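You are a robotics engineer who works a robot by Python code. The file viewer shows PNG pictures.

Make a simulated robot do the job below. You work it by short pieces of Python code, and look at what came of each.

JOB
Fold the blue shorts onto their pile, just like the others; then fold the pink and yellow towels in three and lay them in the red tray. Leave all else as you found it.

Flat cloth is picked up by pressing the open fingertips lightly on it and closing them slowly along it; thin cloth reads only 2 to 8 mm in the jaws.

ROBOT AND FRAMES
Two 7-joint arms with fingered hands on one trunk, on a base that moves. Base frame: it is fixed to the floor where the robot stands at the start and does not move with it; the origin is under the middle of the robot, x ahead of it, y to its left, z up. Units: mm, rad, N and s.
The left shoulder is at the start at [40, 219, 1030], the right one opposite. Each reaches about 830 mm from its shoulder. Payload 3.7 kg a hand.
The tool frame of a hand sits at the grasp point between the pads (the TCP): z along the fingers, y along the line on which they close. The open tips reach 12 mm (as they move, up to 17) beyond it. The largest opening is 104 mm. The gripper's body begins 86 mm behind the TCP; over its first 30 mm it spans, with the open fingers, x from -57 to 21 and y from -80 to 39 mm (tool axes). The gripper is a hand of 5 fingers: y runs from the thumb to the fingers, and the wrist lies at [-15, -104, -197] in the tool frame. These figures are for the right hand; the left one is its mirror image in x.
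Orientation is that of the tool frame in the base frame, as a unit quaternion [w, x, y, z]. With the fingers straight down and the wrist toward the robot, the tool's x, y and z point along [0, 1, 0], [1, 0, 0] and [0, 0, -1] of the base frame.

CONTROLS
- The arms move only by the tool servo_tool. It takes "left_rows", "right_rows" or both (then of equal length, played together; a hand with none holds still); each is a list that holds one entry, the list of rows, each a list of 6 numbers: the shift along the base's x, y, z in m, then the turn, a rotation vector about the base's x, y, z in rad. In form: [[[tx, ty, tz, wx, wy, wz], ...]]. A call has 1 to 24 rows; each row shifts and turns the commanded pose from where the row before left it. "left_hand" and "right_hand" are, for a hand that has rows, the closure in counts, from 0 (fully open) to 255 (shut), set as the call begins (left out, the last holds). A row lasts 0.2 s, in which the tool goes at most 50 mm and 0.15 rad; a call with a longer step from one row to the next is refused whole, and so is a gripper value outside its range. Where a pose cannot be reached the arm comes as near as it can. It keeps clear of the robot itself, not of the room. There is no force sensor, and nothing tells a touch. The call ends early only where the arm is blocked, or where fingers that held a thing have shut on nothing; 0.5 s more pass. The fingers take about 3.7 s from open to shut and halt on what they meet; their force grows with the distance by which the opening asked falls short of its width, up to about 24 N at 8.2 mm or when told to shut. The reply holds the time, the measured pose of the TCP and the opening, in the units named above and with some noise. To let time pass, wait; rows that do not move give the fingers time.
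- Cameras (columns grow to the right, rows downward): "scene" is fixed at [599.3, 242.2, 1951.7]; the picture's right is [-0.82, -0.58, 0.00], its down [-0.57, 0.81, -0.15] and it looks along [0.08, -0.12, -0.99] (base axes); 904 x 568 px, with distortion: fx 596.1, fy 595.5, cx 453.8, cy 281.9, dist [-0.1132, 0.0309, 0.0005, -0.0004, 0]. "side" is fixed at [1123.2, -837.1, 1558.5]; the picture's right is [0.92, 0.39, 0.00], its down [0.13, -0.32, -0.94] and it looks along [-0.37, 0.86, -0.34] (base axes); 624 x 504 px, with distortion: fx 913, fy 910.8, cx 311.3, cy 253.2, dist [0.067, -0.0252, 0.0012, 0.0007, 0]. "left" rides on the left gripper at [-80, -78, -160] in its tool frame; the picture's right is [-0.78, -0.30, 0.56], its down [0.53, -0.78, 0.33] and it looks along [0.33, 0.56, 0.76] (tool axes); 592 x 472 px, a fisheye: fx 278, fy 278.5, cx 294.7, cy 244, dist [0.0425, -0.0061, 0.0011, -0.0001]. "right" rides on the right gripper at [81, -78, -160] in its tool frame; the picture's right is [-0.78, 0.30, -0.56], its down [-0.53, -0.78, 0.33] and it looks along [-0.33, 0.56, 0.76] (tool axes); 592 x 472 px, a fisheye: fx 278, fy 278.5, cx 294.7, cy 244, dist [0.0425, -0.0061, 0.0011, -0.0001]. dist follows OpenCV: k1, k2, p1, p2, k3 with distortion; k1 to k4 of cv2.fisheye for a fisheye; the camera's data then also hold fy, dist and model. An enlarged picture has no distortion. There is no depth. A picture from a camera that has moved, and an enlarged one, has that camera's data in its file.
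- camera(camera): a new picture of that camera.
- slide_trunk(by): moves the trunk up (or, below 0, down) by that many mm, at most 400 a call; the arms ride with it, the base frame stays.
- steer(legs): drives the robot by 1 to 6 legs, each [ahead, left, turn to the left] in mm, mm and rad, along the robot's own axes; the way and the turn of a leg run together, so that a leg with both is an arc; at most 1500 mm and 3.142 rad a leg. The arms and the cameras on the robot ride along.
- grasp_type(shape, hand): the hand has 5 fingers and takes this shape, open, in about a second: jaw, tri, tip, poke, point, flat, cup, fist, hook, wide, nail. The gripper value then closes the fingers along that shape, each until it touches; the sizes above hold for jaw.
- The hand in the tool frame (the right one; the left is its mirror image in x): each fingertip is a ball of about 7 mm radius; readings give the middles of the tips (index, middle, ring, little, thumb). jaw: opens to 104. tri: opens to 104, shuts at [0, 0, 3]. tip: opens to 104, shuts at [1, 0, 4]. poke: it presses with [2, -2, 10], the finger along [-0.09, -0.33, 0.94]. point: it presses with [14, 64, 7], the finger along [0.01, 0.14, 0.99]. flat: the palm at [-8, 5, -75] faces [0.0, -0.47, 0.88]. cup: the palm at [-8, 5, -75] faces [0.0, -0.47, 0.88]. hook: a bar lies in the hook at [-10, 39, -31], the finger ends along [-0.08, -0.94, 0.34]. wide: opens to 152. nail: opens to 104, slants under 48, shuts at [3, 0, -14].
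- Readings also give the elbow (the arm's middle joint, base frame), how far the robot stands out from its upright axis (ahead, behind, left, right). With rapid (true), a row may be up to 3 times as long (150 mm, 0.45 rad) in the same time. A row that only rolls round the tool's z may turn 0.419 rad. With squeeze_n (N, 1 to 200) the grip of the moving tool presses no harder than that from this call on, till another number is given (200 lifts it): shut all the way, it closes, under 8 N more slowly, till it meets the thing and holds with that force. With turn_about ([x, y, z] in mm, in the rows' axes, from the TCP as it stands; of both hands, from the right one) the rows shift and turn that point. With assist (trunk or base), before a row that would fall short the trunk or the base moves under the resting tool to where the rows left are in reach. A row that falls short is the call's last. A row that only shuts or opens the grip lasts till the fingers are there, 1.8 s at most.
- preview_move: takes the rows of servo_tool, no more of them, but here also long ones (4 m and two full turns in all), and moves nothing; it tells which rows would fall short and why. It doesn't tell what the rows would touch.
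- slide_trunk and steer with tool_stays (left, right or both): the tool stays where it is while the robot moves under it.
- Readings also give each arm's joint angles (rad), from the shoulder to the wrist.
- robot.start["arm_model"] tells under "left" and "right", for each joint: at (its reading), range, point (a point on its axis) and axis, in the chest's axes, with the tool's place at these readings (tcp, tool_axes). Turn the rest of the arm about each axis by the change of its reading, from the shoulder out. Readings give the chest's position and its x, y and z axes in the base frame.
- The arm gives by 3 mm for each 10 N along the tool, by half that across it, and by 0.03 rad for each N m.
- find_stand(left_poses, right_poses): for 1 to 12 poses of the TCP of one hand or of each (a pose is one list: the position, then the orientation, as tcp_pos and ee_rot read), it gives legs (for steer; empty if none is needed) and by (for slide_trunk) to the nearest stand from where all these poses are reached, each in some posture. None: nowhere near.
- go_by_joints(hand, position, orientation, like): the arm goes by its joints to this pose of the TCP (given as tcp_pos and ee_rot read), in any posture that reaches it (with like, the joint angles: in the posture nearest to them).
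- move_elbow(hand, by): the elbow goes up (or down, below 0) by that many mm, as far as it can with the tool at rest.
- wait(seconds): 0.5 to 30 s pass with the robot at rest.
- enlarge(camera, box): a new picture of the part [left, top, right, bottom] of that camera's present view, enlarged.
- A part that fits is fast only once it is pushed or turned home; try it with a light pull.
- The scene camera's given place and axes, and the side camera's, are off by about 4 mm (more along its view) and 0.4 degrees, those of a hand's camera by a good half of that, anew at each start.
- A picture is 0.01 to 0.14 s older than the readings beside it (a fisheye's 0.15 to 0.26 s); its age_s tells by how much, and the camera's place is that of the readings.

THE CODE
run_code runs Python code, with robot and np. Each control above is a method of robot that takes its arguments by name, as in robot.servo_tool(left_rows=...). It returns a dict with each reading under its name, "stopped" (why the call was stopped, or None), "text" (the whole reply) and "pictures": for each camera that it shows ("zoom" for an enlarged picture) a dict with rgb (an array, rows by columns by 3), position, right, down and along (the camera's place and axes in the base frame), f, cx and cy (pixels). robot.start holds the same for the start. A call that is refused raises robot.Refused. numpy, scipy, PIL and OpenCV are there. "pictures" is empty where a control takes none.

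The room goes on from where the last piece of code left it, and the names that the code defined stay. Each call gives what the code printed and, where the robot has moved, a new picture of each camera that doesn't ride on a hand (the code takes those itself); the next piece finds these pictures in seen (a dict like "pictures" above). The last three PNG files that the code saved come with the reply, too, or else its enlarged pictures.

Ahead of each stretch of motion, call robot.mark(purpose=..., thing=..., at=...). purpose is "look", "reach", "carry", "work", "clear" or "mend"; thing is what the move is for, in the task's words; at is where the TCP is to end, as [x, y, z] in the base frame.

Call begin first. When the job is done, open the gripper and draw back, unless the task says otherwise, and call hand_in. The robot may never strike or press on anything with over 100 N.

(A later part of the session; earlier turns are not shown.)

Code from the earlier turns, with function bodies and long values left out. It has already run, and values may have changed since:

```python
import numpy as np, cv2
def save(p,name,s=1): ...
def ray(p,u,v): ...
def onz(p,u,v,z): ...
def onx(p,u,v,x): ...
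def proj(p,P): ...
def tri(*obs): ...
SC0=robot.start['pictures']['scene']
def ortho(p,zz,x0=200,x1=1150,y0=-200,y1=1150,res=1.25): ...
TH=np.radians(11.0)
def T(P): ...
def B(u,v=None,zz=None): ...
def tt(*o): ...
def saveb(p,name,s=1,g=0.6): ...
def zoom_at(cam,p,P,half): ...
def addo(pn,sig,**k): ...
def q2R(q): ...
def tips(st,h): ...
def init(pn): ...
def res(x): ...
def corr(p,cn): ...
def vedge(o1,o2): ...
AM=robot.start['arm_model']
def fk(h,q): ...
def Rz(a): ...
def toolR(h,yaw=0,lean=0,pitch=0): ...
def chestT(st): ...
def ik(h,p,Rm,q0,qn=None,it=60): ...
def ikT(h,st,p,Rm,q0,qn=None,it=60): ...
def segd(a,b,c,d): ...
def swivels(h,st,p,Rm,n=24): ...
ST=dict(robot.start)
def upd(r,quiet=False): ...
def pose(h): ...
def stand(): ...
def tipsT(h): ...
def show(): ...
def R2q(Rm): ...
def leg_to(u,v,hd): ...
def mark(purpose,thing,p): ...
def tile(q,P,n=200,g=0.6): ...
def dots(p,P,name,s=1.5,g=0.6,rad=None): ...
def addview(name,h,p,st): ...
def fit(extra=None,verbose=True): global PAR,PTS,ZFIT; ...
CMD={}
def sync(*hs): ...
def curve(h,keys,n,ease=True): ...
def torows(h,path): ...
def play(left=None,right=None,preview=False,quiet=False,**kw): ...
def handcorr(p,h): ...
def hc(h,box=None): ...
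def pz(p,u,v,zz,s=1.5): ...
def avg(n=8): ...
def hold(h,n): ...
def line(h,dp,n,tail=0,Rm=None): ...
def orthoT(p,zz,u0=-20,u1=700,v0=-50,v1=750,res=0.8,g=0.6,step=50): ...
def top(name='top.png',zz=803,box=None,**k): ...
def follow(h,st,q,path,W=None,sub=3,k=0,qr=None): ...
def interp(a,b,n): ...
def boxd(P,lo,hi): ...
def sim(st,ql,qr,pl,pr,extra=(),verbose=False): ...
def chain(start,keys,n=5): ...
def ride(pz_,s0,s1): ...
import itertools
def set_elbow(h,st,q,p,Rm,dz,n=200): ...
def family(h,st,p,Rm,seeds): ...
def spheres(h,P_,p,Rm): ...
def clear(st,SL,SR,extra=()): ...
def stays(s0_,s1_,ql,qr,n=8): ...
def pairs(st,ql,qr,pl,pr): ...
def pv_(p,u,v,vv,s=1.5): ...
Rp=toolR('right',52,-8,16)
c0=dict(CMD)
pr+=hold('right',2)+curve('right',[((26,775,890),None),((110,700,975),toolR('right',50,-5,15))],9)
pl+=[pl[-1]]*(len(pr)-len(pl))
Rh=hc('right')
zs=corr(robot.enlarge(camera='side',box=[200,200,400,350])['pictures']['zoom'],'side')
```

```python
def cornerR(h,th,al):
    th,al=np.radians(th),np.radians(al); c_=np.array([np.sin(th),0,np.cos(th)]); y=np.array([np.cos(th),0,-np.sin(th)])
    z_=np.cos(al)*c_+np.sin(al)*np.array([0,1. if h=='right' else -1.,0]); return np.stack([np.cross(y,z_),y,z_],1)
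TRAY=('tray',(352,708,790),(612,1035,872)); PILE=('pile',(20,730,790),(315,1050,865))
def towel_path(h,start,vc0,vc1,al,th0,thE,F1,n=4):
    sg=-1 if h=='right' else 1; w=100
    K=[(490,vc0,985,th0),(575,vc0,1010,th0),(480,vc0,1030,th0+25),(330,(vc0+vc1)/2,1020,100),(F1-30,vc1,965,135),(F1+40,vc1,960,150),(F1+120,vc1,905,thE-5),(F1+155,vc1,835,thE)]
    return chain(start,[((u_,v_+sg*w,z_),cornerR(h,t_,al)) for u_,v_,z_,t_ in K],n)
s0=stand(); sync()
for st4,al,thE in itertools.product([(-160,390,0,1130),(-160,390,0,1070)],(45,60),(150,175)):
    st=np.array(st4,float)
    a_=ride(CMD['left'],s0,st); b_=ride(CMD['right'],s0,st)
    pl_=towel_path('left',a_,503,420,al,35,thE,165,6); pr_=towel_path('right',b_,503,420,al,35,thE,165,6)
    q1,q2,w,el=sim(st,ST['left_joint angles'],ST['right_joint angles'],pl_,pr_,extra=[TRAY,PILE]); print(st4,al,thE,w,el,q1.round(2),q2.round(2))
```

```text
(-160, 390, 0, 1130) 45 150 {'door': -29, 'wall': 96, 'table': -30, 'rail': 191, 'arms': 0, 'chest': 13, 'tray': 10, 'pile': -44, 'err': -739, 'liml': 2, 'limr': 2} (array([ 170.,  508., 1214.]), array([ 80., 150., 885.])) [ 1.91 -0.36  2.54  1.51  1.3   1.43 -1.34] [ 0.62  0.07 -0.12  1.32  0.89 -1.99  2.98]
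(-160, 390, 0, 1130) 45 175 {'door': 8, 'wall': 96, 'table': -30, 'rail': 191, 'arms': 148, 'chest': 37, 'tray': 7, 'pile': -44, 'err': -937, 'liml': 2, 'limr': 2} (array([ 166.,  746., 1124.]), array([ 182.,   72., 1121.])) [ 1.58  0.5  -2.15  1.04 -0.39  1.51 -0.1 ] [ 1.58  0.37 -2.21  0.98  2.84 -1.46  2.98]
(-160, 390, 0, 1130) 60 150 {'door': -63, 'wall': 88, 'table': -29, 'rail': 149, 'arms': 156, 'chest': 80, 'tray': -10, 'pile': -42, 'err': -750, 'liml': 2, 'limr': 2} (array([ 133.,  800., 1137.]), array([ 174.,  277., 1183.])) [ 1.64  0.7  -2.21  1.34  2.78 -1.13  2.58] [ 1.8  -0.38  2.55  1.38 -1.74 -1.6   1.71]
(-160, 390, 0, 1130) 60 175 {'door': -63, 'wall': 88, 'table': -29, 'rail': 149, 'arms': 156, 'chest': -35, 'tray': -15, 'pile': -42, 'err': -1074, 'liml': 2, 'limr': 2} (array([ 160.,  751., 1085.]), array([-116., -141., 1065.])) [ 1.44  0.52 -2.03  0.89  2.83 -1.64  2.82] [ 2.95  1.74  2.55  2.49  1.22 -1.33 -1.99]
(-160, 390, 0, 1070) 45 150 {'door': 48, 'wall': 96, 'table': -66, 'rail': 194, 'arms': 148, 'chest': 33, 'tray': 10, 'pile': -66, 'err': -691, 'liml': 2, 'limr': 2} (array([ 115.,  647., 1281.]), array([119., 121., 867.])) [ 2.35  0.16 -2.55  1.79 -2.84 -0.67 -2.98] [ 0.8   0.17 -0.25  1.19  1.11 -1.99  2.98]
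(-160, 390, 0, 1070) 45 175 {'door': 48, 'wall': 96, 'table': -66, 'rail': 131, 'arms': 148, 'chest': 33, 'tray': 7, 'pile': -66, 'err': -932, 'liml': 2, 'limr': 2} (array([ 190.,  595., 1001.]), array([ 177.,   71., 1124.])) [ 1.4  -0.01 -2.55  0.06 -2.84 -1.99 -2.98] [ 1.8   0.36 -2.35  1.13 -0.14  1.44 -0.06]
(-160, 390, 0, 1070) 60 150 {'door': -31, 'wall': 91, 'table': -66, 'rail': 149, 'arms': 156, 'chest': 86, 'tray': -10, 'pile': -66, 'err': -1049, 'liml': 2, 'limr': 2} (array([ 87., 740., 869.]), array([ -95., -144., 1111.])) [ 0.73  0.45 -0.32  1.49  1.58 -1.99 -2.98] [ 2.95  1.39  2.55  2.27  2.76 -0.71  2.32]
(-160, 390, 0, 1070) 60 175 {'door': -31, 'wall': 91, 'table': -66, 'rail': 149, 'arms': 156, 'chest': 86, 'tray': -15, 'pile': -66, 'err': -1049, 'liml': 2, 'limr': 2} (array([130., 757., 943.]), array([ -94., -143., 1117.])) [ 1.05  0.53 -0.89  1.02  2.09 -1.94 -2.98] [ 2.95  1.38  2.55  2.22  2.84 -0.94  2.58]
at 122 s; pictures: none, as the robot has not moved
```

```python
def allq(h,st,p,Rm,n=30,seed=0):
    rng=np.random.default_rng(seed); out=[]
    for k in range(n):
        q0=np.array([rng.uniform(0,2.2),rng.uniform(-.1,1.3),rng.uniform(-2.3,0.3),1.4,rng.uniform(-2.5,2.5),rng.choice([-1,1])*0.9,rng.uniform(-2.7,2.7)])
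        q,e,P_=ikT(h,st,p,Rm,q0,it=35)
        if e<2 and q[1]<1.7 and -2.4<q[2]<0.3: out.append((q,P_))
    out.sort(key=lambda o:(np.sign(o[0][5]),o[1][3][2])); return out
st=np.array([-160,390,0,1130.])
for p,th in [((575,403,1010),35),((330,360,1020),100),((135,320,965),135),((320,320,835),130),((320,320,835),170)]:
    o=allq('right',st,p,cornerR('right',th,45)); print(p,th,len(o))
    for q,P_ in o[::max(1,len(o)//7)]: print('    ',q.round(2),P_[3].round(),P_[5].round())
```

```text
(575, 403, 1010) 35 29
     [ 0.79 -0.17 -0.08  0.92  1.47 -0.44  1.04] [115. 224. 924.] [403. 274. 947.]
     [ 0.96  0.16 -0.91  0.92 -2.82 -0.13 -0.16] [146. 134. 961.] [403. 274. 947.]
     [ 1.06  0.22 -1.17  0.92 -2.04 -0.21 -0.71] [158. 118. 985.] [403. 274. 947.]
     [ 1.47  0.19 -2.14  0.92 -1.14 -0.65 -0.73] [ 192.  128. 1088.] [403. 274. 947.]
     [ 0.89  0.1  -0.69  0.92 -0.65  0.15 -2.53] [136. 152. 944.] [403. 274. 947.]
     [ 1.01  0.2  -1.04  0.92  0.8   0.16  2.62] [152. 125. 972.] [403. 274. 947.]
     [ 1.11  0.24 -1.28  0.92  1.28  0.26  2.35] [163. 114. 996.] [403. 274. 947.]
     [ 1.32  0.25 -1.77  0.92  1.75  0.48  2.31] [ 181.  111. 1049.] [403. 274. 947.]
(330, 360, 1020) 100 14
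     [ 0.69  0.18 -0.35  2.15  0.8  -1.82 -2.97] [ 93. 119. 900.] [ 200.  231. 1149.]
     [ 1.9   0.79 -1.89  2.15  1.24 -0.67 -2.29] [ 106.  -42. 1202.] [ 200.  231. 1149.]
     [ 0.68  0.16 -0.33  2.15 -2.37  1.85  0.15] [ 91. 128. 897.] [ 200.  231. 1149.]
     [ 0.83  0.46 -0.59  2.15 -2.16  1.57  0.38] [105.  40. 948.] [ 200.  231. 1149.]
     [ 0.92  0.56 -0.72  2.15 -2.1   1.45  0.46] [109.  12. 976.] [ 200.  231. 1149.]
     [ 1.38  0.79 -1.28  2.15 -1.96  1.04  0.67] [ 113.  -43. 1091.] [ 200.  231. 1149.]
     [ 1.55  0.82 -1.47  2.15 -1.93  0.92  0.72] [ 111.  -48. 1126.] [ 200.  231. 1149.]
(135, 320, 965) 135 0
(320, 320, 835) 130 15
     [ 1.43  0.79 -1.77  1.8   1.75 -0.78 -2.84] [ 113.  -42. 1092.] [ 272.  191. 1011.]
     [ 1.74  0.69 -2.2   1.8   2.06 -0.53 -2.98] [ 133.  -20. 1161.] [ 272.  191. 1011.]
     [ 0.47  0.26 -0.31  1.8  -2.17  1.8   0.08] [ 37.  95. 865.] [ 272.  191. 1011.]
     [ 0.71  0.62 -0.78  1.8  -1.83  1.39  0.27] [ 64.  -2. 937.] [ 272.  191. 1011.]
     [ 1.01  0.77 -1.22  1.8  -1.63  1.1   0.32] [  88.  -37. 1008.] [ 272.  191. 1011.]
     [ 1.15  0.8  -1.41  1.8  -1.56  0.99  0.32] [  97.  -43. 1037.] [ 272.  191. 1011.]
     [ 1.26  0.8  -1.56  1.8  -1.49  0.9   0.32] [ 104.  -44. 1060.] [ 272.  191. 1011.]
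     [ 1.67  0.72 -2.11  1.8  -1.17  0.58  0.2 ] [ 129.  -27. 1145.] [ 272.  191. 1011.]
(320, 320, 835) 170 14
     [ 1.27  0.51 -1.46  1.15  2.19 -1.53 -2.91] [ 154.   33. 1046.] [ 397.  191. 1001.]
     [ 0.87  0.27 -0.56  1.15 -1.64  1.99  0.36] [126.  95. 943.] [ 397.  191. 1001.]
     [ 0.97  0.39 -0.84  1.15 -1.41  1.83  0.35] [134.  64. 971.] [ 397.  191. 1001.]
     [ 1.13  0.48 -1.19  1.15 -1.15  1.65  0.3 ] [ 145.   40. 1013.] [ 397.  191. 1001.]
     [ 1.2   0.5  -1.33  1.15 -1.05  1.59  0.26] [ 150.   35. 1030.] [ 397.  191. 1001.]
     [ 1.23  0.51 -1.39  1.15 -1.    1.56  0.25] [ 152.   34. 1038.] [ 397.  191. 1001.]
     [ 1.3   0.51 -1.53  1.15 -0.9   1.5   0.21] [ 156.   32. 1056.] [ 397.  191. 1001.]
at 122 s; pictures: none, as the robot has not moved
```

```python
import copy
AM0=copy.deepcopy(AM)
def unl(on):
    for h in AM:
        for i in(4,6): AM[h]['range'][i]=[-9,9] if on else list(AM0[h]['range'][i])
unl(True)
st=np.array([-160,390,0,1130.])
for al in (20,45,70,90):
  for q0 in ([0.9,0.25,-0.7,1.0,1.5,-0.3,1.3],[1.45,0.4,-1.8,1.0,2.0,-0.3,1.9]):
    q,e,P_=ikT('right',st,(490,403,985),cornerR('right',30,al),q0)
    path=towel_path('right',(np.array([490,403,985.]),cornerR('right',30,al)),503,420,al,30,160,175,4)
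    o=follow('right',st,q,path); print('alpha',al)
    for (q_,P_,e),(p,_) in list(zip(o,path))[3::4]: print('   ',p.round(),q_.round(2),P_[3].round(),round(e))
unl(False)
```

```text
alpha 20
    [490. 403. 985.] [ 0.63  0.07 -0.83  1.19  1.36  0.53  1.87] [ 77. 164. 881.] 0
    [ 575.  403. 1010.] [ 0.95 -0.04 -0.96  0.68  1.24  0.58  2.27] [143. 200. 955.] 0
    [ 480.  403. 1030.] [ 0.7   0.15 -0.82  1.66  2.78  0.81  0.68] [ 94. 136. 898.] 0
    [ 330.  362. 1020.] [ 1.48  0.59 -1.39  2.21  4.01  1.43  1.29] [ 154.   11. 1110.] 10
    [145. 320. 965.] [ 1.44  0.65 -1.23  2.45  4.71  1.58  1.55] [ 142.   -7. 1102.] 13
    [215. 320. 960.] [ 1.4   0.65 -1.21  2.07  4.91  1.61  1.23] [ 142.   -6. 1093.] 0
    [295. 320. 905.] [ 1.34  0.54 -1.28  1.67  4.86  1.62  0.93] [ 155.   22. 1071.] 0
    [330. 320. 835.] [ 1.26  0.44 -1.33  1.36  4.84  1.59  0.73] [ 162.   53. 1044.] 0
alpha 20
    [490. 403. 985.] [ 1.28  0.16 -2.02  1.19  2.29  1.21  2.09] [ 180.  136. 1030.] 0
    [ 575.  403. 1010.] [ 1.29 -0.02 -2.03  0.68  2.24  0.95  2.36] [ 182.  194. 1034.] 0
    [ 480.  403. 1030.] [ 1.49  0.34 -1.87  1.66  2.93  1.08  1.7 ] [ 184.   83. 1100.] 0
    [ 330.  362. 1020.] [ 1.77  0.57 -1.68  2.2   4.1   1.25  1.46] [ 153.   16. 1182.] 0
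    [145. 320. 965.] [ 1.76  0.7  -1.55  2.45  4.78  1.3   1.54] [ 131.  -19. 1179.] 13
    [215. 320. 960.] [ 1.69  0.69 -1.55  2.07  5.04  1.37  1.17] [ 135.  -17. 1162.] 0
    [295. 320. 905.] [ 1.57  0.57 -1.6   1.67  5.05  1.41  0.88] [ 158.   15. 1130.] 0
    [330. 320. 835.] [ 1.45  0.45 -1.64  1.36  5.06  1.41  0.68] [ 171.   49. 1092.] 0
alpha 45
    [490. 403. 985.] [ 0.52  0.03 -0.41  1.31  1.72 -0.22  1.02] [ 54. 168. 865.] 0
    [ 575.  403. 1010.] [ 0.82 -0.13 -0.16  0.82  1.89 -0.42  0.66] [122. 215. 930.] 0
    [ 480.  403. 1030.] [ 0.73  0.28 -0.69  1.66  0.43 -0.66  2.97] [ 98.  94. 912.] 0
    [ 330.  362. 1020.] [ 0.78  0.37 -0.51  2.15  0.92 -1.65  3.47] [102.  64. 930.] 0
    [145. 320. 965.] [ 0.64  0.5  -0.39  2.43  1.53 -1.92  4.04] [ 63.  24. 916.] 14
    [215. 320. 960.] [ 0.75  0.44 -0.42  2.05  1.63 -1.97  3.98] [ 92.  42. 931.] 0
    [295. 320. 905.] [ 0.81  0.38 -0.5   1.62  1.51 -1.95  3.67] [108.  62. 937.] 0
    [330. 320. 835.] [ 0.83  0.32 -0.57  1.29  1.43 -1.9   3.45] [115.  81. 936.] 0
alpha 45
    [490. 403. 985.] [ 1.34  0.37 -1.98  1.31  2.02  0.8   1.99] [ 172.   71. 1055.] 0
    [ 575.  403. 1010.] [ 1.38  0.18 -2.    0.82  1.8   0.66  2.42] [ 188.  132. 1062.] 0
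    [ 480.  403. 1030.] [ 1.67  0.48 -2.04  1.66  2.82  0.57  1.68] [ 169.   39. 1150.] 0
    [ 330.  362. 1020.] [ 2.41  0.47 -2.53  2.15  4.01  0.17  1.53] [  84.   36. 1333.] 0
    [145. 320. 965.] [ 2.36  0.84 -2.4   2.43  5.31  0.55  0.51] [  47.  -57. 1278.] 14
    [215. 320. 960.] [ 2.13  0.79 -2.22  2.05  5.64  0.86  0.28] [  86.  -43. 1244.] 0
    [295. 320. 905.] [ 1.87  0.63 -2.17  1.62  5.73  1.02  0.07] [ 138.   -3. 1199.] 0
    [330. 320. 835.] [ 1.66  0.49 -2.15  1.29  5.79  1.13 -0.07] [ 167.   34. 1144.] 0
alpha 70
    [490. 403. 985.] [ 0.78  0.33 -0.72  1.31  1.57 -0.39  1.34] [105.  81. 925.] 0
    [ 575.  403. 1010.] [ 1.03  0.1  -0.55  0.74  1.82 -0.59  0.89] [160. 150. 981.] 0
    [ 480.  403. 1030.] [ 1.06  0.48 -0.96  1.47  1.31 -0.63  2.29] [ 137.   37. 1000.] 0
    [ 330.  362. 1020.] [ 1.09  0.75 -0.91  1.9   1.63 -1.15  2.98] [ 101.  -34. 1028.] 0
    [145. 320. 965.] [ 0.84  1.08 -0.87  2.31  2.01 -1.17  3.3 ] [   9. -103. 1032.] 0
    [215. 320. 960.] [ 0.95  0.87 -0.92  1.9   2.16 -1.4   3.3 ] [  63.  -62. 1015.] 0
    [295. 320. 905.] [ 1.    0.66 -0.99  1.42  2.14 -1.56  3.11] [105. -11. 998.] 0
    [330. 320. 835.] [ 1.    0.49 -1.05  1.02  2.11 -1.66  2.91] [127.  37. 982.] 0
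alpha 70
    [490. 403. 985.] [ 0.9   0.43 -0.97  1.31  1.83 -0.23  1.28] [119.  54. 956.] 0
    [ 575.  403. 1010.] [ 1.06  0.14 -0.7   0.74  2.   -0.53  0.85] [163. 138. 989.] 0
    [ 480.  403. 1030.] [ 1.31  0.58 -1.37  1.47  1.5  -0.38  2.37] [ 148.   13. 1063.] 0
    [ 330.  362. 1020.] [ 1.43  0.86 -1.37  1.9   1.84 -0.87  2.92] [ 100.  -57. 1103.] 0
    [145. 320. 965.] [ 1.31  1.18 -1.41  2.31  2.15 -0.96  3.17] [  16. -115. 1097.] 0
    [215. 320. 960.] [ 1.32  0.97 -1.41  1.9   2.38 -1.2   3.13] [  70.  -80. 1085.] 0
    [295. 320. 905.] [ 1.27  0.74 -1.44  1.42  2.41 -1.38  2.95] [ 117.  -29. 1058.] 0
    [330. 320. 835.] [ 1.19  0.54 -1.47  1.02  2.43 -1.51  2.79] [ 142.   24. 1026.] 0
alpha 90
    [490. 403. 985.] [ 0.98  0.37 -0.8   1.21  1.57 -0.69  1.27] [137.  70. 973.] 0
    [ 575.  403. 1010.] [ 1.27  0.07 -0.67  0.45  1.77 -0.86  0.78] [ 187.  159. 1051.] 0
    [ 480.  403. 1030.] [ 1.18  0.38 -0.89  1.18  1.62 -1.    1.75] [ 162.   66. 1028.] 0
    [ 330.  362. 1020.] [ 1.11  0.65 -0.88  1.6   1.92 -1.35  2.47] [ 120.   -9. 1024.] 0
    [145. 320. 965.] [ 0.75  1.01 -0.86  2.09  2.26 -1.29  2.81] [  12.  -91. 1007.] 0
    [215. 320. 960.] [ 0.87  0.81 -0.92  1.7   2.37 -1.51  2.88] [ 63. -49. 991.] 0
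    [295. 320. 905.] [ 0.95  0.57 -0.99  1.16  2.33 -1.72  2.72] [112.  13. 980.] 0
    [330. 320. 835.] [ 1.02  0.31 -1.06  0.55  2.26 -1.91  2.47] [146.  89. 977.] 0
alpha 90
    [490. 403. 985.] [ 1.23  0.5  -1.31  1.21  2.07 -0.42  1.14] [ 153.   36. 1038.] 0
    [ 575.  403. 1010.] [ 1.34  0.13 -1.09  0.45  2.22 -0.77  0.73] [ 190.  146. 1066.] 0
    [ 480.  403. 1030.] [ 1.44  0.49 -1.41  1.18  2.08 -0.73  1.65] [ 167.   38. 1096.] 0
    [ 330.  362. 1020.] [ 1.52  0.77 -1.52  1.6   2.33 -1.04  2.27] [ 120.  -38. 1120.] 0
    [145. 320. 965.] [ 1.38  1.12 -1.63  2.09  2.53 -1.06  2.53] [  33. -107. 1099.] 0
    [215. 320. 960.] [ 1.36  0.91 -1.63  1.7   2.72 -1.3   2.58] [  84.  -69. 1086.] 0
    [295. 320. 905.] [ 1.29  0.64 -1.64  1.16  2.76 -1.55  2.47] [ 135.   -4. 1054.] 0
    [330. 320. 835.] [ 1.17  0.34 -1.67  0.55  2.77 -1.82  2.33] [ 160.   82. 1010.] 0
at 122 s; pictures: none, as the robot has not moved
```

```python
YEL=('yellow',(562,65,990),(615,312,1240))
def drape(h,start,vc0,vc1,al,th0,thE,F1,n=5,w=100):
    sg=-1 if h=='right' else 1
    K=[(500,vc0+sg*35,990,th0),(575,vc0,1010,th0),(480,vc0,1030,th0+25),(330,(vc0+vc1)/2,1010,85),(F1-35,vc1,960,110),(F1+40,vc1,960,130),(F1+120,vc1,905,thE-8),(F1+155,vc1,840,thE)]
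    return chain(start,[((u_,v_+sg*w,z_),cornerR(h,t_,al)) for u_,v_,z_,t_ in K],n)
for st4,al,(vc1,F1) in itertools.product([(-120,450,0,1100),(-130,430,0,1100),(-120,420,0,1150)],(72,82),((450,190),(480,190))):
    st=np.array(st4,float)
    a_=ride(CMD['left'],s0,st); b_=ride(CMD['right'],s0,st)
    pl_=drape('left',a_,503,vc1,al,30,155,F1); pr_=drape('right',b_,503,vc1,al,30,155,F1)
    q1,q2,w,el=sim(st,ST['left_joint angles'],ST['right_joint angles'],pl_,pr_,extra=[TRAY,PILE,YEL]); print(st4,al,vc1,w,q1.round(2),q2.round(2))
```

```text
(-120, 450, 0, 1100) 72 450 {'door': -8, 'wall': 36, 'table': -40, 'rail': 118, 'arms': 164, 'chest': 95, 'tray': -24, 'pile': -66, 'yellow': -13, 'err': -75, 'liml': 3, 'limr': 3} [ 1.22  0.73 -1.47  1.28  2.45 -1.45  2.78] [ 1.22  0.73 -1.47  1.28  2.44 -1.45  2.78]
(-120, 450, 0, 1100) 72 480 {'door': -11, 'wall': 43, 'table': -25, 'rail': 118, 'arms': 164, 'chest': 93, 'tray': -24, 'pile': -66, 'yellow': -13, 'err': -30, 'liml': 3, 'limr': 4} [ 1.02  0.74 -1.12  1.25  2.24 -1.62  2.84] [ 1.49  0.65 -1.95  1.29  2.78 -1.27  2.61]
(-120, 450, 0, 1100) 82 450 {'door': 21, 'wall': 81, 'table': -32, 'rail': 88, 'arms': 168, 'chest': 105, 'tray': -24, 'pile': -66, 'yellow': -20, 'err': 0, 'liml': 4, 'limr': 6} [ 0.87  0.56 -0.83  1.12  2.12 -1.78  2.78] [ 0.96  0.61 -1.02  1.12  2.25 -1.7   2.73]
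(-120, 450, 0, 1100) 82 480 {'door': 21, 'wall': 81, 'table': -26, 'rail': 88, 'arms': 168, 'chest': 105, 'tray': -24, 'pile': -66, 'yellow': -20, 'err': 0, 'liml': 3, 'limr': 3} [ 0.81  0.54 -0.63  1.09  2.   -1.92  2.78] [ 0.96  0.57 -1.04  1.15  2.24 -1.65  2.76]
(-130, 430, 0, 1100) 72 450 {'door': -7, 'wall': 63, 'table': -26, 'rail': 118, 'arms': 164, 'chest': 103, 'tray': -24, 'pile': -66, 'yellow': -13, 'err': -16, 'liml': 3, 'limr': 2} [ 1.08  0.7  -1.19  1.2   2.28 -1.6   2.82] [ 1.46  0.65 -1.89  1.23  2.74 -1.33  2.62]
(-130, 430, 0, 1100) 72 480 {'door': -41, 'wall': 75, 'table': -64, 'rail': 118, 'arms': 164, 'chest': 83, 'tray': -24, 'pile': -66, 'yellow': -13, 'err': -70, 'liml': 3, 'limr': 2} [ 0.96  0.7  -0.95  1.16  2.14 -1.74  2.84] [ 1.2   0.61 -1.43  1.24  2.4  -1.4   2.85]
(-130, 430, 0, 1100) 82 450 {'door': 11, 'wall': 81, 'table': -25, 'rail': 88, 'arms': 168, 'chest': 115, 'tray': -24, 'pile': -66, 'yellow': -20, 'err': 0, 'liml': 4, 'limr': 6} [ 0.86  0.52 -0.69  1.03  2.02 -1.9   2.76] [ 0.97  0.55 -1.    1.07  2.22 -1.7   2.74]
(-130, 430, 0, 1100) 82 480 {'door': 66, 'wall': 81, 'table': -19, 'rail': 88, 'arms': 168, 'chest': 115, 'tray': -24, 'pile': -66, 'yellow': -20, 'err': 0, 'liml': 3, 'limr': 5} [ 0.85  0.54 -0.64  0.99  1.99 -1.97  2.73] [ 1.04  0.53 -1.17  1.09  2.32 -1.59  2.73]
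(-120, 420, 0, 1150) 72 450 {'door': 1, 'wall': 68, 'table': 1, 'rail': 118, 'arms': 164, 'chest': 94, 'tray': -24, 'pile': -58, 'yellow': -13, 'err': -124, 'liml': 2, 'limr': 3} [ 0.86  0.64 -0.93  1.14  2.06 -1.69  2.78] [ 1.3   0.62 -1.78  1.19  2.62 -1.31  2.61]
(-120, 420, 0, 1150) 72 480 {'door': 31, 'wall': 85, 'table': -20, 'rail': 118, 'arms': 164, 'chest': 84, 'tray': -24, 'pile': -54, 'yellow': -13, 'err': -46, 'liml': 4, 'limr': 2} [ 0.75  0.58 -0.62  1.1   1.86 -1.87  2.79] [ 0.63  0.16 -0.24  1.2   1.39 -1.99  2.98]
(-120, 420, 0, 1150) 82 450 {'door': 93, 'wall': 81, 'table': 9, 'rail': 88, 'arms': 168, 'chest': 107, 'tray': -24, 'pile': -49, 'yellow': -20, 'err': 0, 'liml': 3, 'limr': 7} [ 0.74  0.44 -0.51  0.95  1.8  -1.98  2.65] [ 0.95  0.53 -1.15  1.01  2.27 -1.62  2.61]
(-120, 420, 0, 1150) 82 480 {'door': 65, 'wall': 81, 'table': 17, 'rail': 88, 'arms': 168, 'chest': 107, 'tray': -24, 'pile': -44, 'yellow': -20, 'err': 0, 'liml': 3, 'limr': 6} [ 0.79  0.51 -0.62  0.89  1.9  -1.98  2.58] [ 0.95  0.48 -1.15  1.02  2.25 -1.58  2.65]
at 122 s; pictures: none, as the robot has not moved
```

```python
def trace(st,ql,qr,pl,pr,extra=(),every=2,thr=25):
    ol=follow('left',st,ql,pl); or_=follow('right',st,qr,pr)
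    for (a_,Pa,ea),(b_,Pb,eb),(p1,R1),(p2,R2) in list(zip(ol,or_,pl,pr))[every-1::every]:
        SL=spheres('left',Pa,p1,R1); SR=spheres('right',Pb,p2,R2); A=np.vstack([SL,SR]); msg={}
        for nm,lo,hi in list(extra)+[('door',(-2000,928,0),(-108,1200,2500)),('rail',(578,0,1205),(700,700,1242)),('wall',(-2000,1079,0),(900,1300,2500))]:
            dd=boxd(A[:,:3],lo,hi)-A[:,3]
            if dd.min()<thr: msg[nm]=(round(dd.min()),int(dd.argmin()))
        dd=boxd(A[:,:3],(-4,-6,720),(700,1085,800))-A[:,3]
        if dd.min()<thr: msg['table']=(round(dd.min()),int(dd.argmin()))
        print(p1.round(),a_.round(2),Pa[3].round(),'|',b_.round(2),Pb[3].round(),round(max(ea,eb)),msg)
st=np.array([-120,430,0,1160.]); al=80
sl=(np.array([500,638,990.]),cornerR('left',30,al)); sr=(np.array([500,368,990.]),cornerR('right',30,al))
q1=ikT('left',st,*sl,[1.25,0.5,-1.5,1.2,2.1,-0.4,1.2])[0]; q2=ikT('right',st,*sr,[1.25,0.5,-1.5,1.2,2.1,-0.4,1.2])[0]
trace(st,q1,q2,drape('left',sl,503,460,al,30,150,190),drape('right',sr,503,460,al,30,150,190),[TRAY,PILE,YEL],every=3)
print()
a_=ride(CMD['left'],s0,st); b_=ride(CMD['right'],s0,st)
trace(st,ST['left_joint angles'],ST['right_joint angles'],interp(a_,sl,12),interp(b_,sr,12),[TRAY,PILE,YEL],every=2)
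```

```text
[500. 638. 990.] [ 0.88  0.85 -0.92  1.21  2.51 -0.7   0.62] [  97.  877. 1030.] | [ 0.97  0.69 -1.13  1.4   2.27 -0.34  0.91] [ 136.   22. 1022.] 0 {}
[515. 631. 994.] [ 0.92  0.81 -0.94  1.15  2.49 -0.72  0.63] [ 111.  866. 1031.] | [ 1.    0.64 -1.13  1.32  2.27 -0.36  0.9 ] [ 148.   35. 1024.] 0 {}
[ 560.  610. 1006.] [ 1.05  0.65 -0.97  0.91  2.46 -0.78  0.63] [ 154.  827. 1040.] | [ 1.08  0.48 -1.1   1.07  2.28 -0.46  0.86] [ 180.   80. 1031.] 0 {'yellow': (-19, 37)}
[ 537.  603. 1018.] [ 1.11  0.77 -1.11  1.12  2.39 -0.72  0.96] [ 139.  857. 1063.] | [ 1.22  0.58 -1.34  1.25  2.22 -0.38  1.25] [ 180.   52. 1071.] 0 {'yellow': (8, 37)}
[ 480.  603. 1030.] [ 1.23  0.97 -1.29  1.42  2.31 -0.71  1.39] [ 106.  899. 1101.] | [ 1.48  0.73 -1.67  1.54  2.16 -0.34  1.76] [ 169.   14. 1136.] 0 {}
[ 390.  590. 1018.] [ 1.32  1.16 -1.44  1.77  2.23 -0.74  1.82] [  61.  931. 1128.] | [ 1.69  0.88 -1.92  1.86  2.14 -0.37  2.13] [ 135.  -23. 1180.] 0 {}
[ 295.  577. 1000.] [ 1.36  1.31 -1.52  2.05  2.2  -0.8   2.13] [  18.  950. 1141.] | [ 1.81  1.02 -2.06  2.13  2.15 -0.44  2.37] [  98.  -51. 1194.] 0 {}
[190. 564. 970.] [ 1.3   1.47 -1.61  2.31  2.17 -0.8   2.32] [ -30.  962. 1147.] | [ 1.86  1.18 -2.23  2.38  2.09 -0.46  2.55] [  55.  -77. 1187.] 0 {'door': (12, 5)}
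[185. 560. 960.] [ 1.31  1.4  -1.62  2.24  2.26 -0.91  2.43] [  -8.  957. 1141.] | [ 1.8   1.15 -2.18  2.3   2.32 -0.61  2.49] [  63.  -73. 1182.] 0 {}
[230. 560. 960.] [ 1.34  1.23 -1.6   1.99  2.41 -1.1   2.51] [  42.  940. 1131.] | [ 1.73  1.02 -2.09  2.04  2.58 -0.82  2.45] [  99.  -52. 1180.] 0 {}
[278. 560. 927.] [ 1.3   1.05 -1.62  1.7   2.48 -1.22  2.47] [  89.  913. 1113.] | [ 1.61  0.88 -2.04  1.75  2.72 -0.97  2.37] [ 137.  -22. 1160.] 0 {}
[317. 560. 892.] [ 1.25  0.88 -1.63  1.4   2.54 -1.35  2.42] [ 127.  879. 1092.] | [ 1.5   0.73 -2.02  1.45  2.81 -1.14  2.32] [ 167.   12. 1134.] 0 {'tray': (0, 20)}
[338. 560. 853.] [ 1.2   0.74 -1.65  1.14  2.58 -1.46  2.36] [ 151.  847. 1069.] | [ 1.37  0.61 -1.97  1.19  2.82 -1.27  2.3 ] [ 183.   42. 1099.] 0 {'tray': (-24, 20)}

[504. 665. 992.] [ 0.69  0.49 -0.26  1.76  0.45 -1.27  0.6 ] [114. 793. 955.] | [ 1.03  0.46 -1.25  2.14  0.37 -1.52  1.62] [ 173.   85. 1014.] 0 {'pile': (24, 5)}
[503. 660. 992.] [ 0.69  0.46 -0.14  1.66  0.67 -1.3   0.66] [117. 786. 953.] | [ 0.95  0.58 -1.09  2.06  0.54 -1.24  1.66] [ 148.   50. 1008.] 0 {'pile': (22, 5)}
[502. 654. 992.] [ 0.68  0.42 -0.02  1.55  0.87 -1.31  0.7 ] [119. 776. 949.] | [ 0.88  0.65 -0.97  1.93  0.75 -0.96  1.65] [ 129.   30. 1003.] 0 {'pile': (18, 5)}
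[501. 649. 991.] [ 0.68  0.37  0.08  1.43  1.04 -1.33  0.76] [120. 764. 943.] | [ 0.84  0.68 -0.9   1.77  1.02 -0.73  1.58] [119.  24. 997.] 0 {'pile': (12, 5)}
[501. 643. 990.] [ 0.66  0.31  0.18  1.31  1.19 -1.35  0.82] [120. 748. 935.] | [ 0.81  0.65 -0.84  1.59  1.4  -0.57  1.4 ] [118.  30. 989.] 0 {'pile': (4, 5)}
[500. 638. 990.] [ 0.64  0.24  0.28  1.21  1.33 -1.36  0.9 ] [119. 730. 927.] | [ 0.75  0.55 -0.72  1.4   1.78 -0.55  1.15] [120.  55. 969.] 0 {'pile': (-4, 5)}
at 122 s; pictures: none, as the robot has not moved
```

```python
def pair(K,al,w=100):
    return [((u_,v_+w,z_),cornerR('left',t_,al)) for u_,v_,z_,t_ in K],[((u_,v_-w,z_),cornerR('right',t_,al)) for u_,v_,z_,t_ in K]
GREEN=('green',(235,-900,700),(700,-15,860))
sA=np.array([-125,450,0,1130.]); sB=np.array([-200,335,0,1130.]); al=75
a_=ride(CMD['left'],s0,sA); b_=ride(CMD['right'],s0,sA); print(a_[0].round(),b_[0].round())
ql=set_elbow('left',sA,ST['left_joint angles'],*a_,190); qr=set_elbow('right',sA,ST['right_joint angles'],*b_,0.1)
sl=(np.array([520,645,995.]),cornerR('left',30,al)); sr=(np.array([520,361,995.]),cornerR('right',30,al))
kl,kr=pair([(575,503,1010,30),(480,503,1040,50),(400,503,1090,70)],al)
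pl_=interp(a_,sl,10)+chain(sl,kl,4); pr_=interp(b_,sr,10)+chain(sr,kr,4)
trace(sA,ql,qr,pl_,pr_,[TRAY,PILE,YEL],every=2)
q1,q2,_,_=sim(sA,ql,qr,pl_,pr_)
a_=ride(pl_[-1],sA,sB); b_=ride(pr_[-1],sA,sB); print()
kl,kr=pair([(200,350,1170,90),(100,335,1310,100),(260,335,1160,100),(420,335,990,95),(370,335,905,100),(290,335,855,105)],al)
pl_=chain(a_,kl,4); pr_=chain(b_,kr,4)
trace(sB,q1,q2,pl_,pr_,[TRAY,PILE,YEL,GREEN],every=2); print(sim(sB,q1,q2,pl_,pr_)[2])
```

```text
[499. 691. 963.] [302. 474. 889.]
[504. 682. 969.] [ 1.51  0.98 -1.57  1.73  0.76 -0.76  1.4 ] [ 108.  921. 1120.] | [ 1.04  0.52 -1.22  2.13  0.42 -1.44  1.65] [163.  89. 992.] 0 {}
[508. 673. 976.] [ 1.49  1.   -1.55  1.59  1.23 -0.55  1.27] [ 103.  924. 1117.] | [ 0.95  0.66 -1.04  2.    0.66 -1.08  1.67] [134.  50. 987.] 0 {}
[512. 663. 982.] [ 1.38  0.99 -1.46  1.44  1.86 -0.47  0.94] [ 104.  922. 1097.] | [ 0.89  0.71 -0.92  1.81  0.98 -0.77  1.61] [118.  35. 983.] 0 {}
[516. 654. 989.] [ 1.17  0.92 -1.22  1.3   2.32 -0.54  0.7 ] [ 107.  910. 1056.] | [ 0.86  0.69 -0.85  1.58  1.44 -0.57  1.39] [117.  41. 974.] 0 {}
[520. 645. 995.] [ 0.99  0.83 -1.02  1.19  2.62 -0.63  0.64] [ 110.  890. 1015.] | [ 0.81  0.56 -0.68  1.33  1.88 -0.57  1.13] [124.  73. 951.] 0 {'yellow': (18, 39)}
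[ 548.  624. 1002.] [ 1.06  0.73 -1.05  1.07  2.59 -0.64  0.66] [ 137.  866. 1019.] | [ 0.89  0.46 -0.7   1.19  1.87 -0.59  1.1 ] [149. 100. 960.] 0 {'yellow': (-1, 37)}
[ 575.  603. 1010.] [ 1.13  0.61 -1.07  0.92  2.58 -0.67  0.66] [ 163.  837. 1025.] | [ 0.97  0.36 -0.7   1.02  1.87 -0.61  1.04] [173. 131. 973.] 0 {'yellow': (-15, 37)}
[ 528.  603. 1025.] [ 1.22  0.83 -1.27  1.28  2.51 -0.53  1.04] [ 130.  890. 1057.] | [ 1.01  0.57 -0.9   1.37  1.7  -0.55  1.61] [154.  73. 993.] 0 {'yellow': (22, 37)}
[ 480.  603. 1040.] [ 1.39  0.99 -1.48  1.54  2.42 -0.49  1.39] [ 102.  923. 1098.] | [ 1.07  0.72 -1.    1.61  1.55 -0.6   2.06] [ 140.   35. 1019.] 0 {}
[ 440.  603. 1065.] [ 1.6   1.09 -1.63  1.7   2.33 -0.55  1.73] [  79.  940. 1134.] | [ 1.15  0.8  -1.02  1.78  1.53 -0.74  2.36] [ 133.   15. 1044.] 0 {}
[ 400.  603. 1090.] [ 1.77  1.16 -1.71  1.81  2.29 -0.69  2.01] [  58.  951. 1157.] | [ 1.23  0.85 -1.    1.89  1.6  -0.89  2.59] [ 128.    3. 1066.] 0 {}

[ 262.  469. 1130.] [ 1.96  1.22 -1.73  1.99  2.25 -0.83  2.36] [ -41.  844. 1177.] | [ 1.32  0.96 -0.93  2.04  1.77 -1.05  2.79] [  31. -136. 1094.] 0 {}
[ 200.  450. 1170.] [ 2.12  1.24 -1.68  2.1   2.33 -0.98  2.66] [ -54.  846. 1193.] | [ 1.74  1.13 -1.23  2.13  2.13 -1.04  2.88] [ -12. -165. 1162.] 0 {}
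[ 150.  442. 1240.] [ 2.29  1.2  -1.59  2.08  2.47 -1.14  2.88] [ -60.  842. 1219.] | [ 2.16  1.15 -1.42  2.09  2.41 -1.14  2.97] [ -40. -167. 1214.] 0 {}
[ 100.  435. 1310.] [ 2.72  1.11 -1.83  1.98  2.74 -1.23  2.96] [ -91.  828. 1274.] | [ 2.71  1.1  -1.82  1.98  2.74 -1.23  2.97] [ -89. -159. 1274.] 0 {}
[ 180.  435. 1235.] [ 2.51  1.09 -1.94  1.96  2.63 -1.09  2.74] [ -57.  825. 1258.] | [ 2.5   1.08 -1.92  1.96  2.62 -1.09  2.75] [ -55. -157. 1258.] 0 {}
[ 260.  435. 1160.] [ 2.26  0.99 -2.    1.82  2.59 -0.98  2.5 ] [ -10.  809. 1245.] | [ 2.26  0.99 -1.99  1.82  2.58 -0.98  2.51] [  -9. -141. 1243.] 0 {}
[ 340.  435. 1075.] [ 1.99  0.86 -2.    1.58  2.6  -0.89  2.23] [  44.  782. 1212.] | [ 1.98  0.86 -1.99  1.58  2.59 -0.89  2.24] [  45. -114. 1211.] 0 {}
[420. 435. 990.] [ 1.7   0.67 -1.93  1.18  2.67 -0.92  1.94] [  99.  735. 1158.] | [ 1.7   0.67 -1.92  1.18  2.66 -0.92  1.95] [ 100.  -66. 1157.] 0 {}
[395. 435. 948.] [ 1.65  0.71 -1.95  1.28  2.66 -0.85  1.93] [  92.  747. 1143.] | [ 1.65  0.71 -1.95  1.28  2.65 -0.85  1.94] [  92.  -78. 1142.] 0 {}
[370. 435. 905.] [ 1.59  0.75 -1.97  1.35  2.65 -0.79  1.92] [  85.  755. 1127.] | [ 1.58  0.75 -1.97  1.35  2.64 -0.79  1.93] [  86.  -87. 1125.] 0 {}
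[330. 435. 880.] [ 1.57  0.82 -2.02  1.5   2.63 -0.71  1.94] [  70.  772. 1122.] | [ 1.57  0.81 -2.01  1.5   2.62 -0.71  1.95] [  71. -103. 1121.] 0 {}
[290. 435. 855.] [ 1.55  0.87 -2.06  1.63  2.6  -0.63  1.95] [  57.  785. 1116.] | [ 1.54  0.87 -2.06  1.63  2.59 -0.63  1.97] [  57. -117. 1115.] 0 {'table': (20, 17)}
{'door': 30, 'wall': 167, 'table': 98, 'rail': 157, 'arms': 166, 'chest': 143, 'err': 0, 'liml': 4, 'limr': 3}
at 122 s; pictures: none, as the robot has not moved
```

```python
mark('reach','pink towel',(575,403,1010))
def legs_via(pts):
    keep=ST['robot x, y, heading']; out=[]
    for u_,v_,hd in pts:
        out.append(leg_to(u_,v_,hd)); P=B(u_,v_,0); ST['robot x, y, heading']=[P[0],P[1],np.radians(hd)+TH]
    ST['robot x, y, heading']=keep; return out
r=upd(robot.steer(legs=legs_via([(-140,375,22),(-125,450,0)])))
assert not r['stopped']
Lh=hc('left'); Rh=hc('right'); saveb(Lh,'l3.png',1.5); saveb(Rh,'r3.png',1.5)
r=upd(robot.slide_trunk(by=float(1130-stand()[3])))
r=upd(robot.move_elbow(hand='left',by=175)); sync()
zs=corr(robot.enlarge(camera='side',box=[200,200,400,350])['pictures']['zoom'],'side'); saveb(zs,'zs.png',1.5)
```

```text
t 125.1 stand [-1.2630e+02  4.5070e+02  1.0000e+00  1.2172e+03]
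  left tcp [ 497.3  700.8 1049.7] w 31.2 elbow [ 100.  822. 1011.] q [ 0.67  0.52 -0.39  1.86  0.21 -1.25  0.55]
  right tcp [302.8 480.8 974.6] w 30.0 elbow [ 197.  162. 1078.] q [ 1.09  0.29 -1.44  2.15  0.23 -1.82  1.57]
t 126.8 stand [-1.2630e+02  4.5080e+02  1.0000e+00  1.1288e+03]
  left tcp [496.9 700.  963. ] w 31.2 elbow [101. 823. 924.] q [ 0.68  0.53 -0.39  1.86  0.21 -1.25  0.55]
  right tcp [302.5 480.4 888.3] w 30.0 elbow [197. 163. 990.] q [ 1.1   0.29 -1.44  2.15  0.23 -1.82  1.57]
t 128.8 stand [-1.2630e+02  4.5080e+02  1.0000e+00  1.1313e+03]
  left tcp [496.8 700.8 961.9] w 31.2 elbow [ 111.  915. 1095.] q [ 1.37  0.94 -1.45  1.85  0.39 -1.03  1.29]
  right tcp [302.7 480.2 887.3] w 30.0 elbow [195. 162. 991.] q [ 1.09  0.29 -1.44  2.15  0.23 -1.81  1.57]
at 129 s; pictures: scene, side, l3.png, r3.png, zs.png
```

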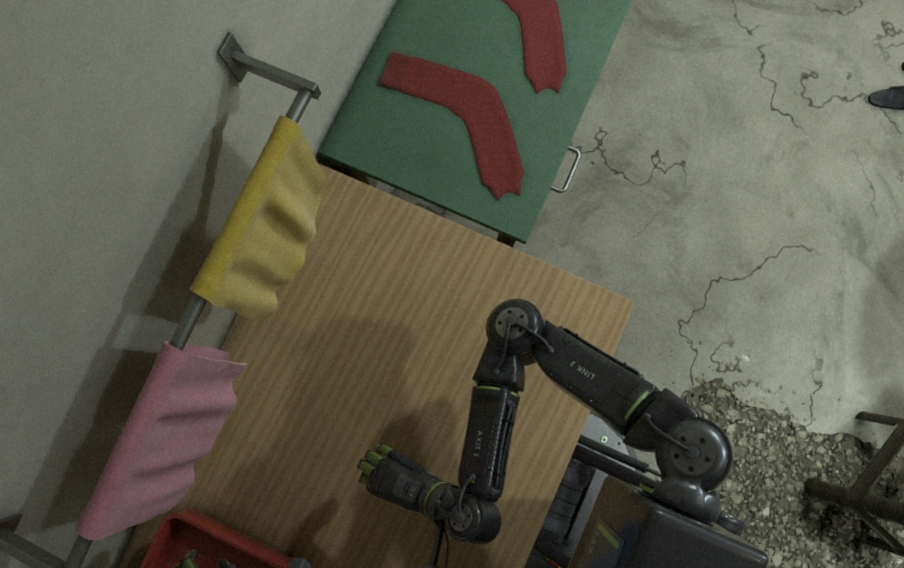

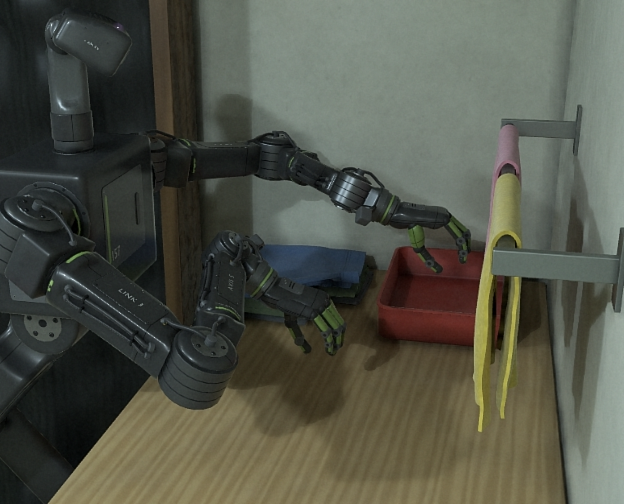

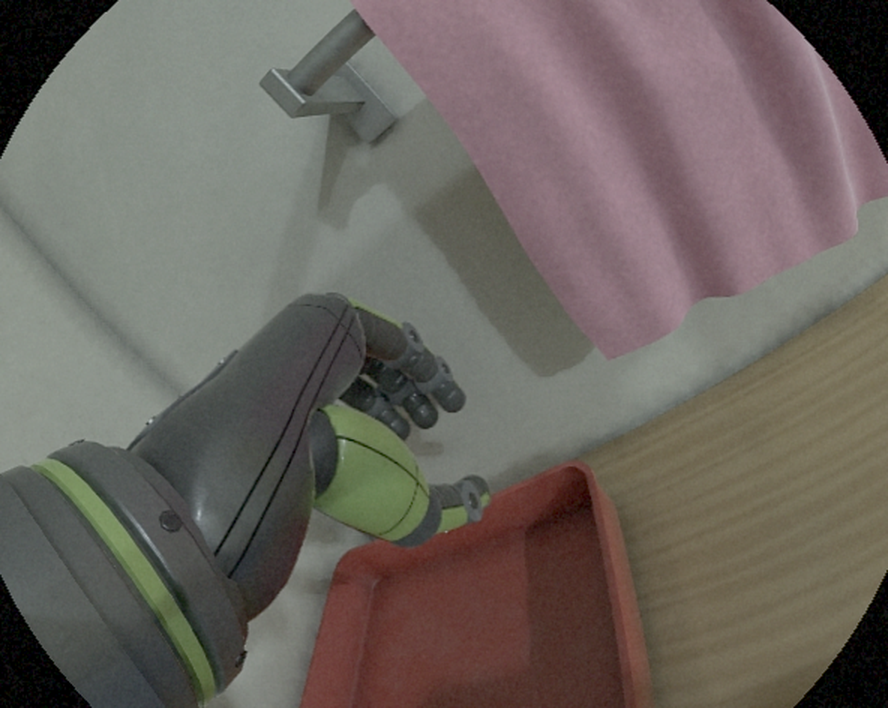

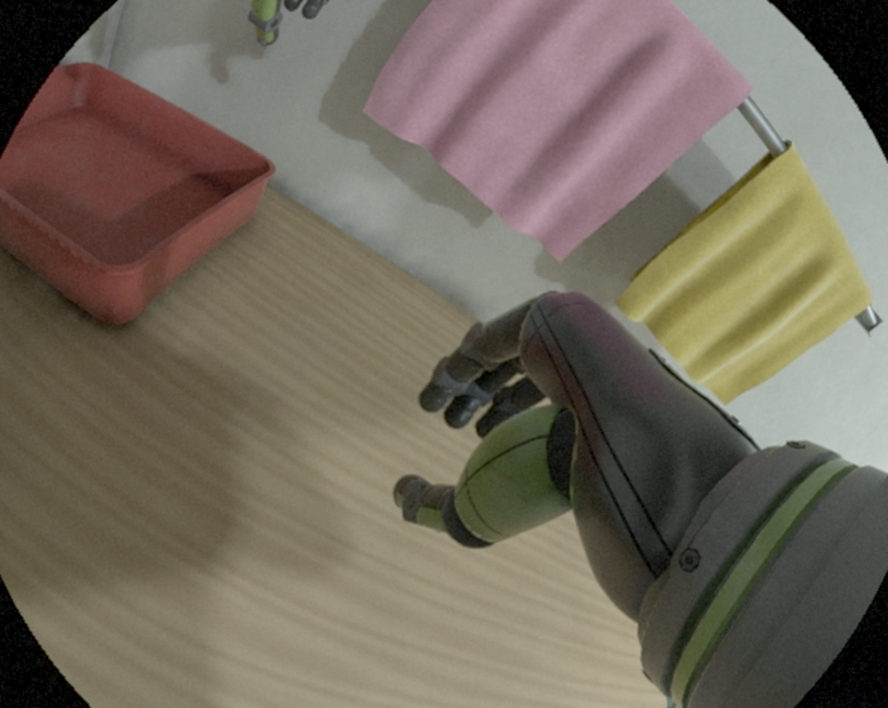

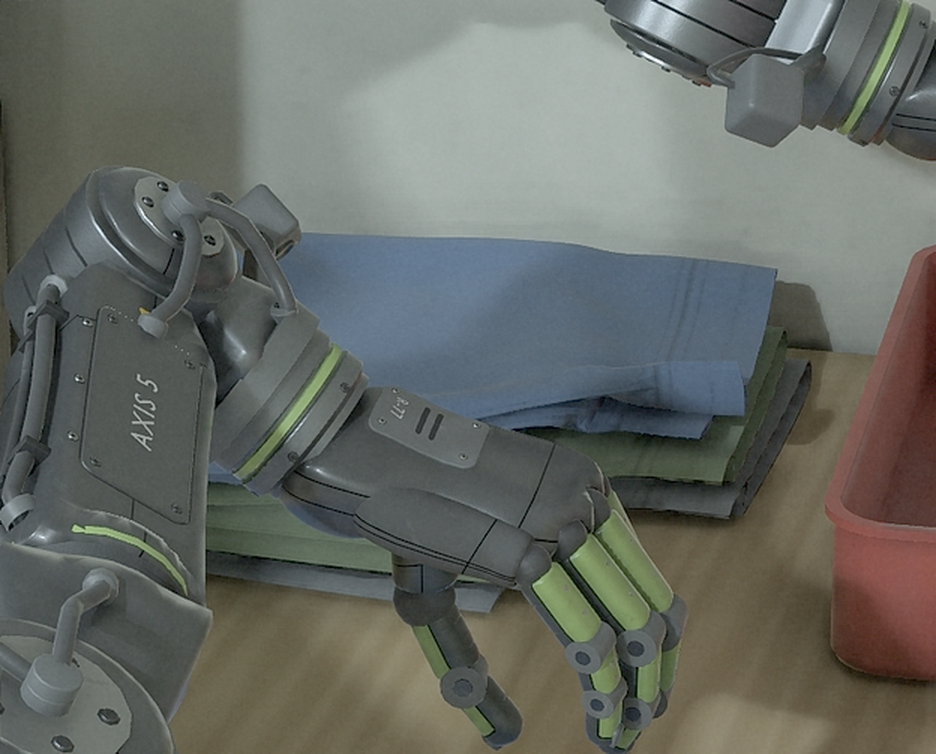

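```python
LhA,RhA=Lh,Rh
Lh=hc('left'); Rh=hc('right'); saveb(Lh,'l3.png',1.5); saveb(Rh,'r3.png',1.5)
def o15(p,u,v,s=1.5): return (p,(u+.5)/s-.5,(v+.5)/s-.5)
SCc=corr(SC0,'scene')
print('pink L',tt(o15(LhA,608,360),o15(RhA,363,110)))
print('pink R',tt(o15(RhA,560,262),(SCc,246,364)))
print('yellow L',tt(o15(RhA,616,302),(SCc,277,308)))
print('pink top R',tt(o15(RhA,753,90),(SCc,165,343)))
print('tray far R',tt(o15(LhA,585,463),o15(RhA,275,168)),'far L',tt(o15(LhA,338,558),o15(RhA,80,63)))
zs=corr(robot.enlarge(camera='scene',box=[120,270,290,530])['pictures']['zoom'],'scene'); saveb(zs,'zs.png',1.5)
```

```text
pink L (array([ 543.,  627., 1010.]), [3.1, 3.1])
pink R (array([576., 393., 988.]), [1.1, 1.1])
yellow L (array([577., 300., 989.]), [12.9, 12.9])
pink top R (array([ 592.,  375., 1250.]), [2.5, 2.5])
tray far R (array([589., 693., 891.]), [5.2, 5.2]) far L (array([ 624., 1063.,  862.]), [9.9, 9.9])
at 129 s; pictures: l3.png, r3.png, zs.png
```

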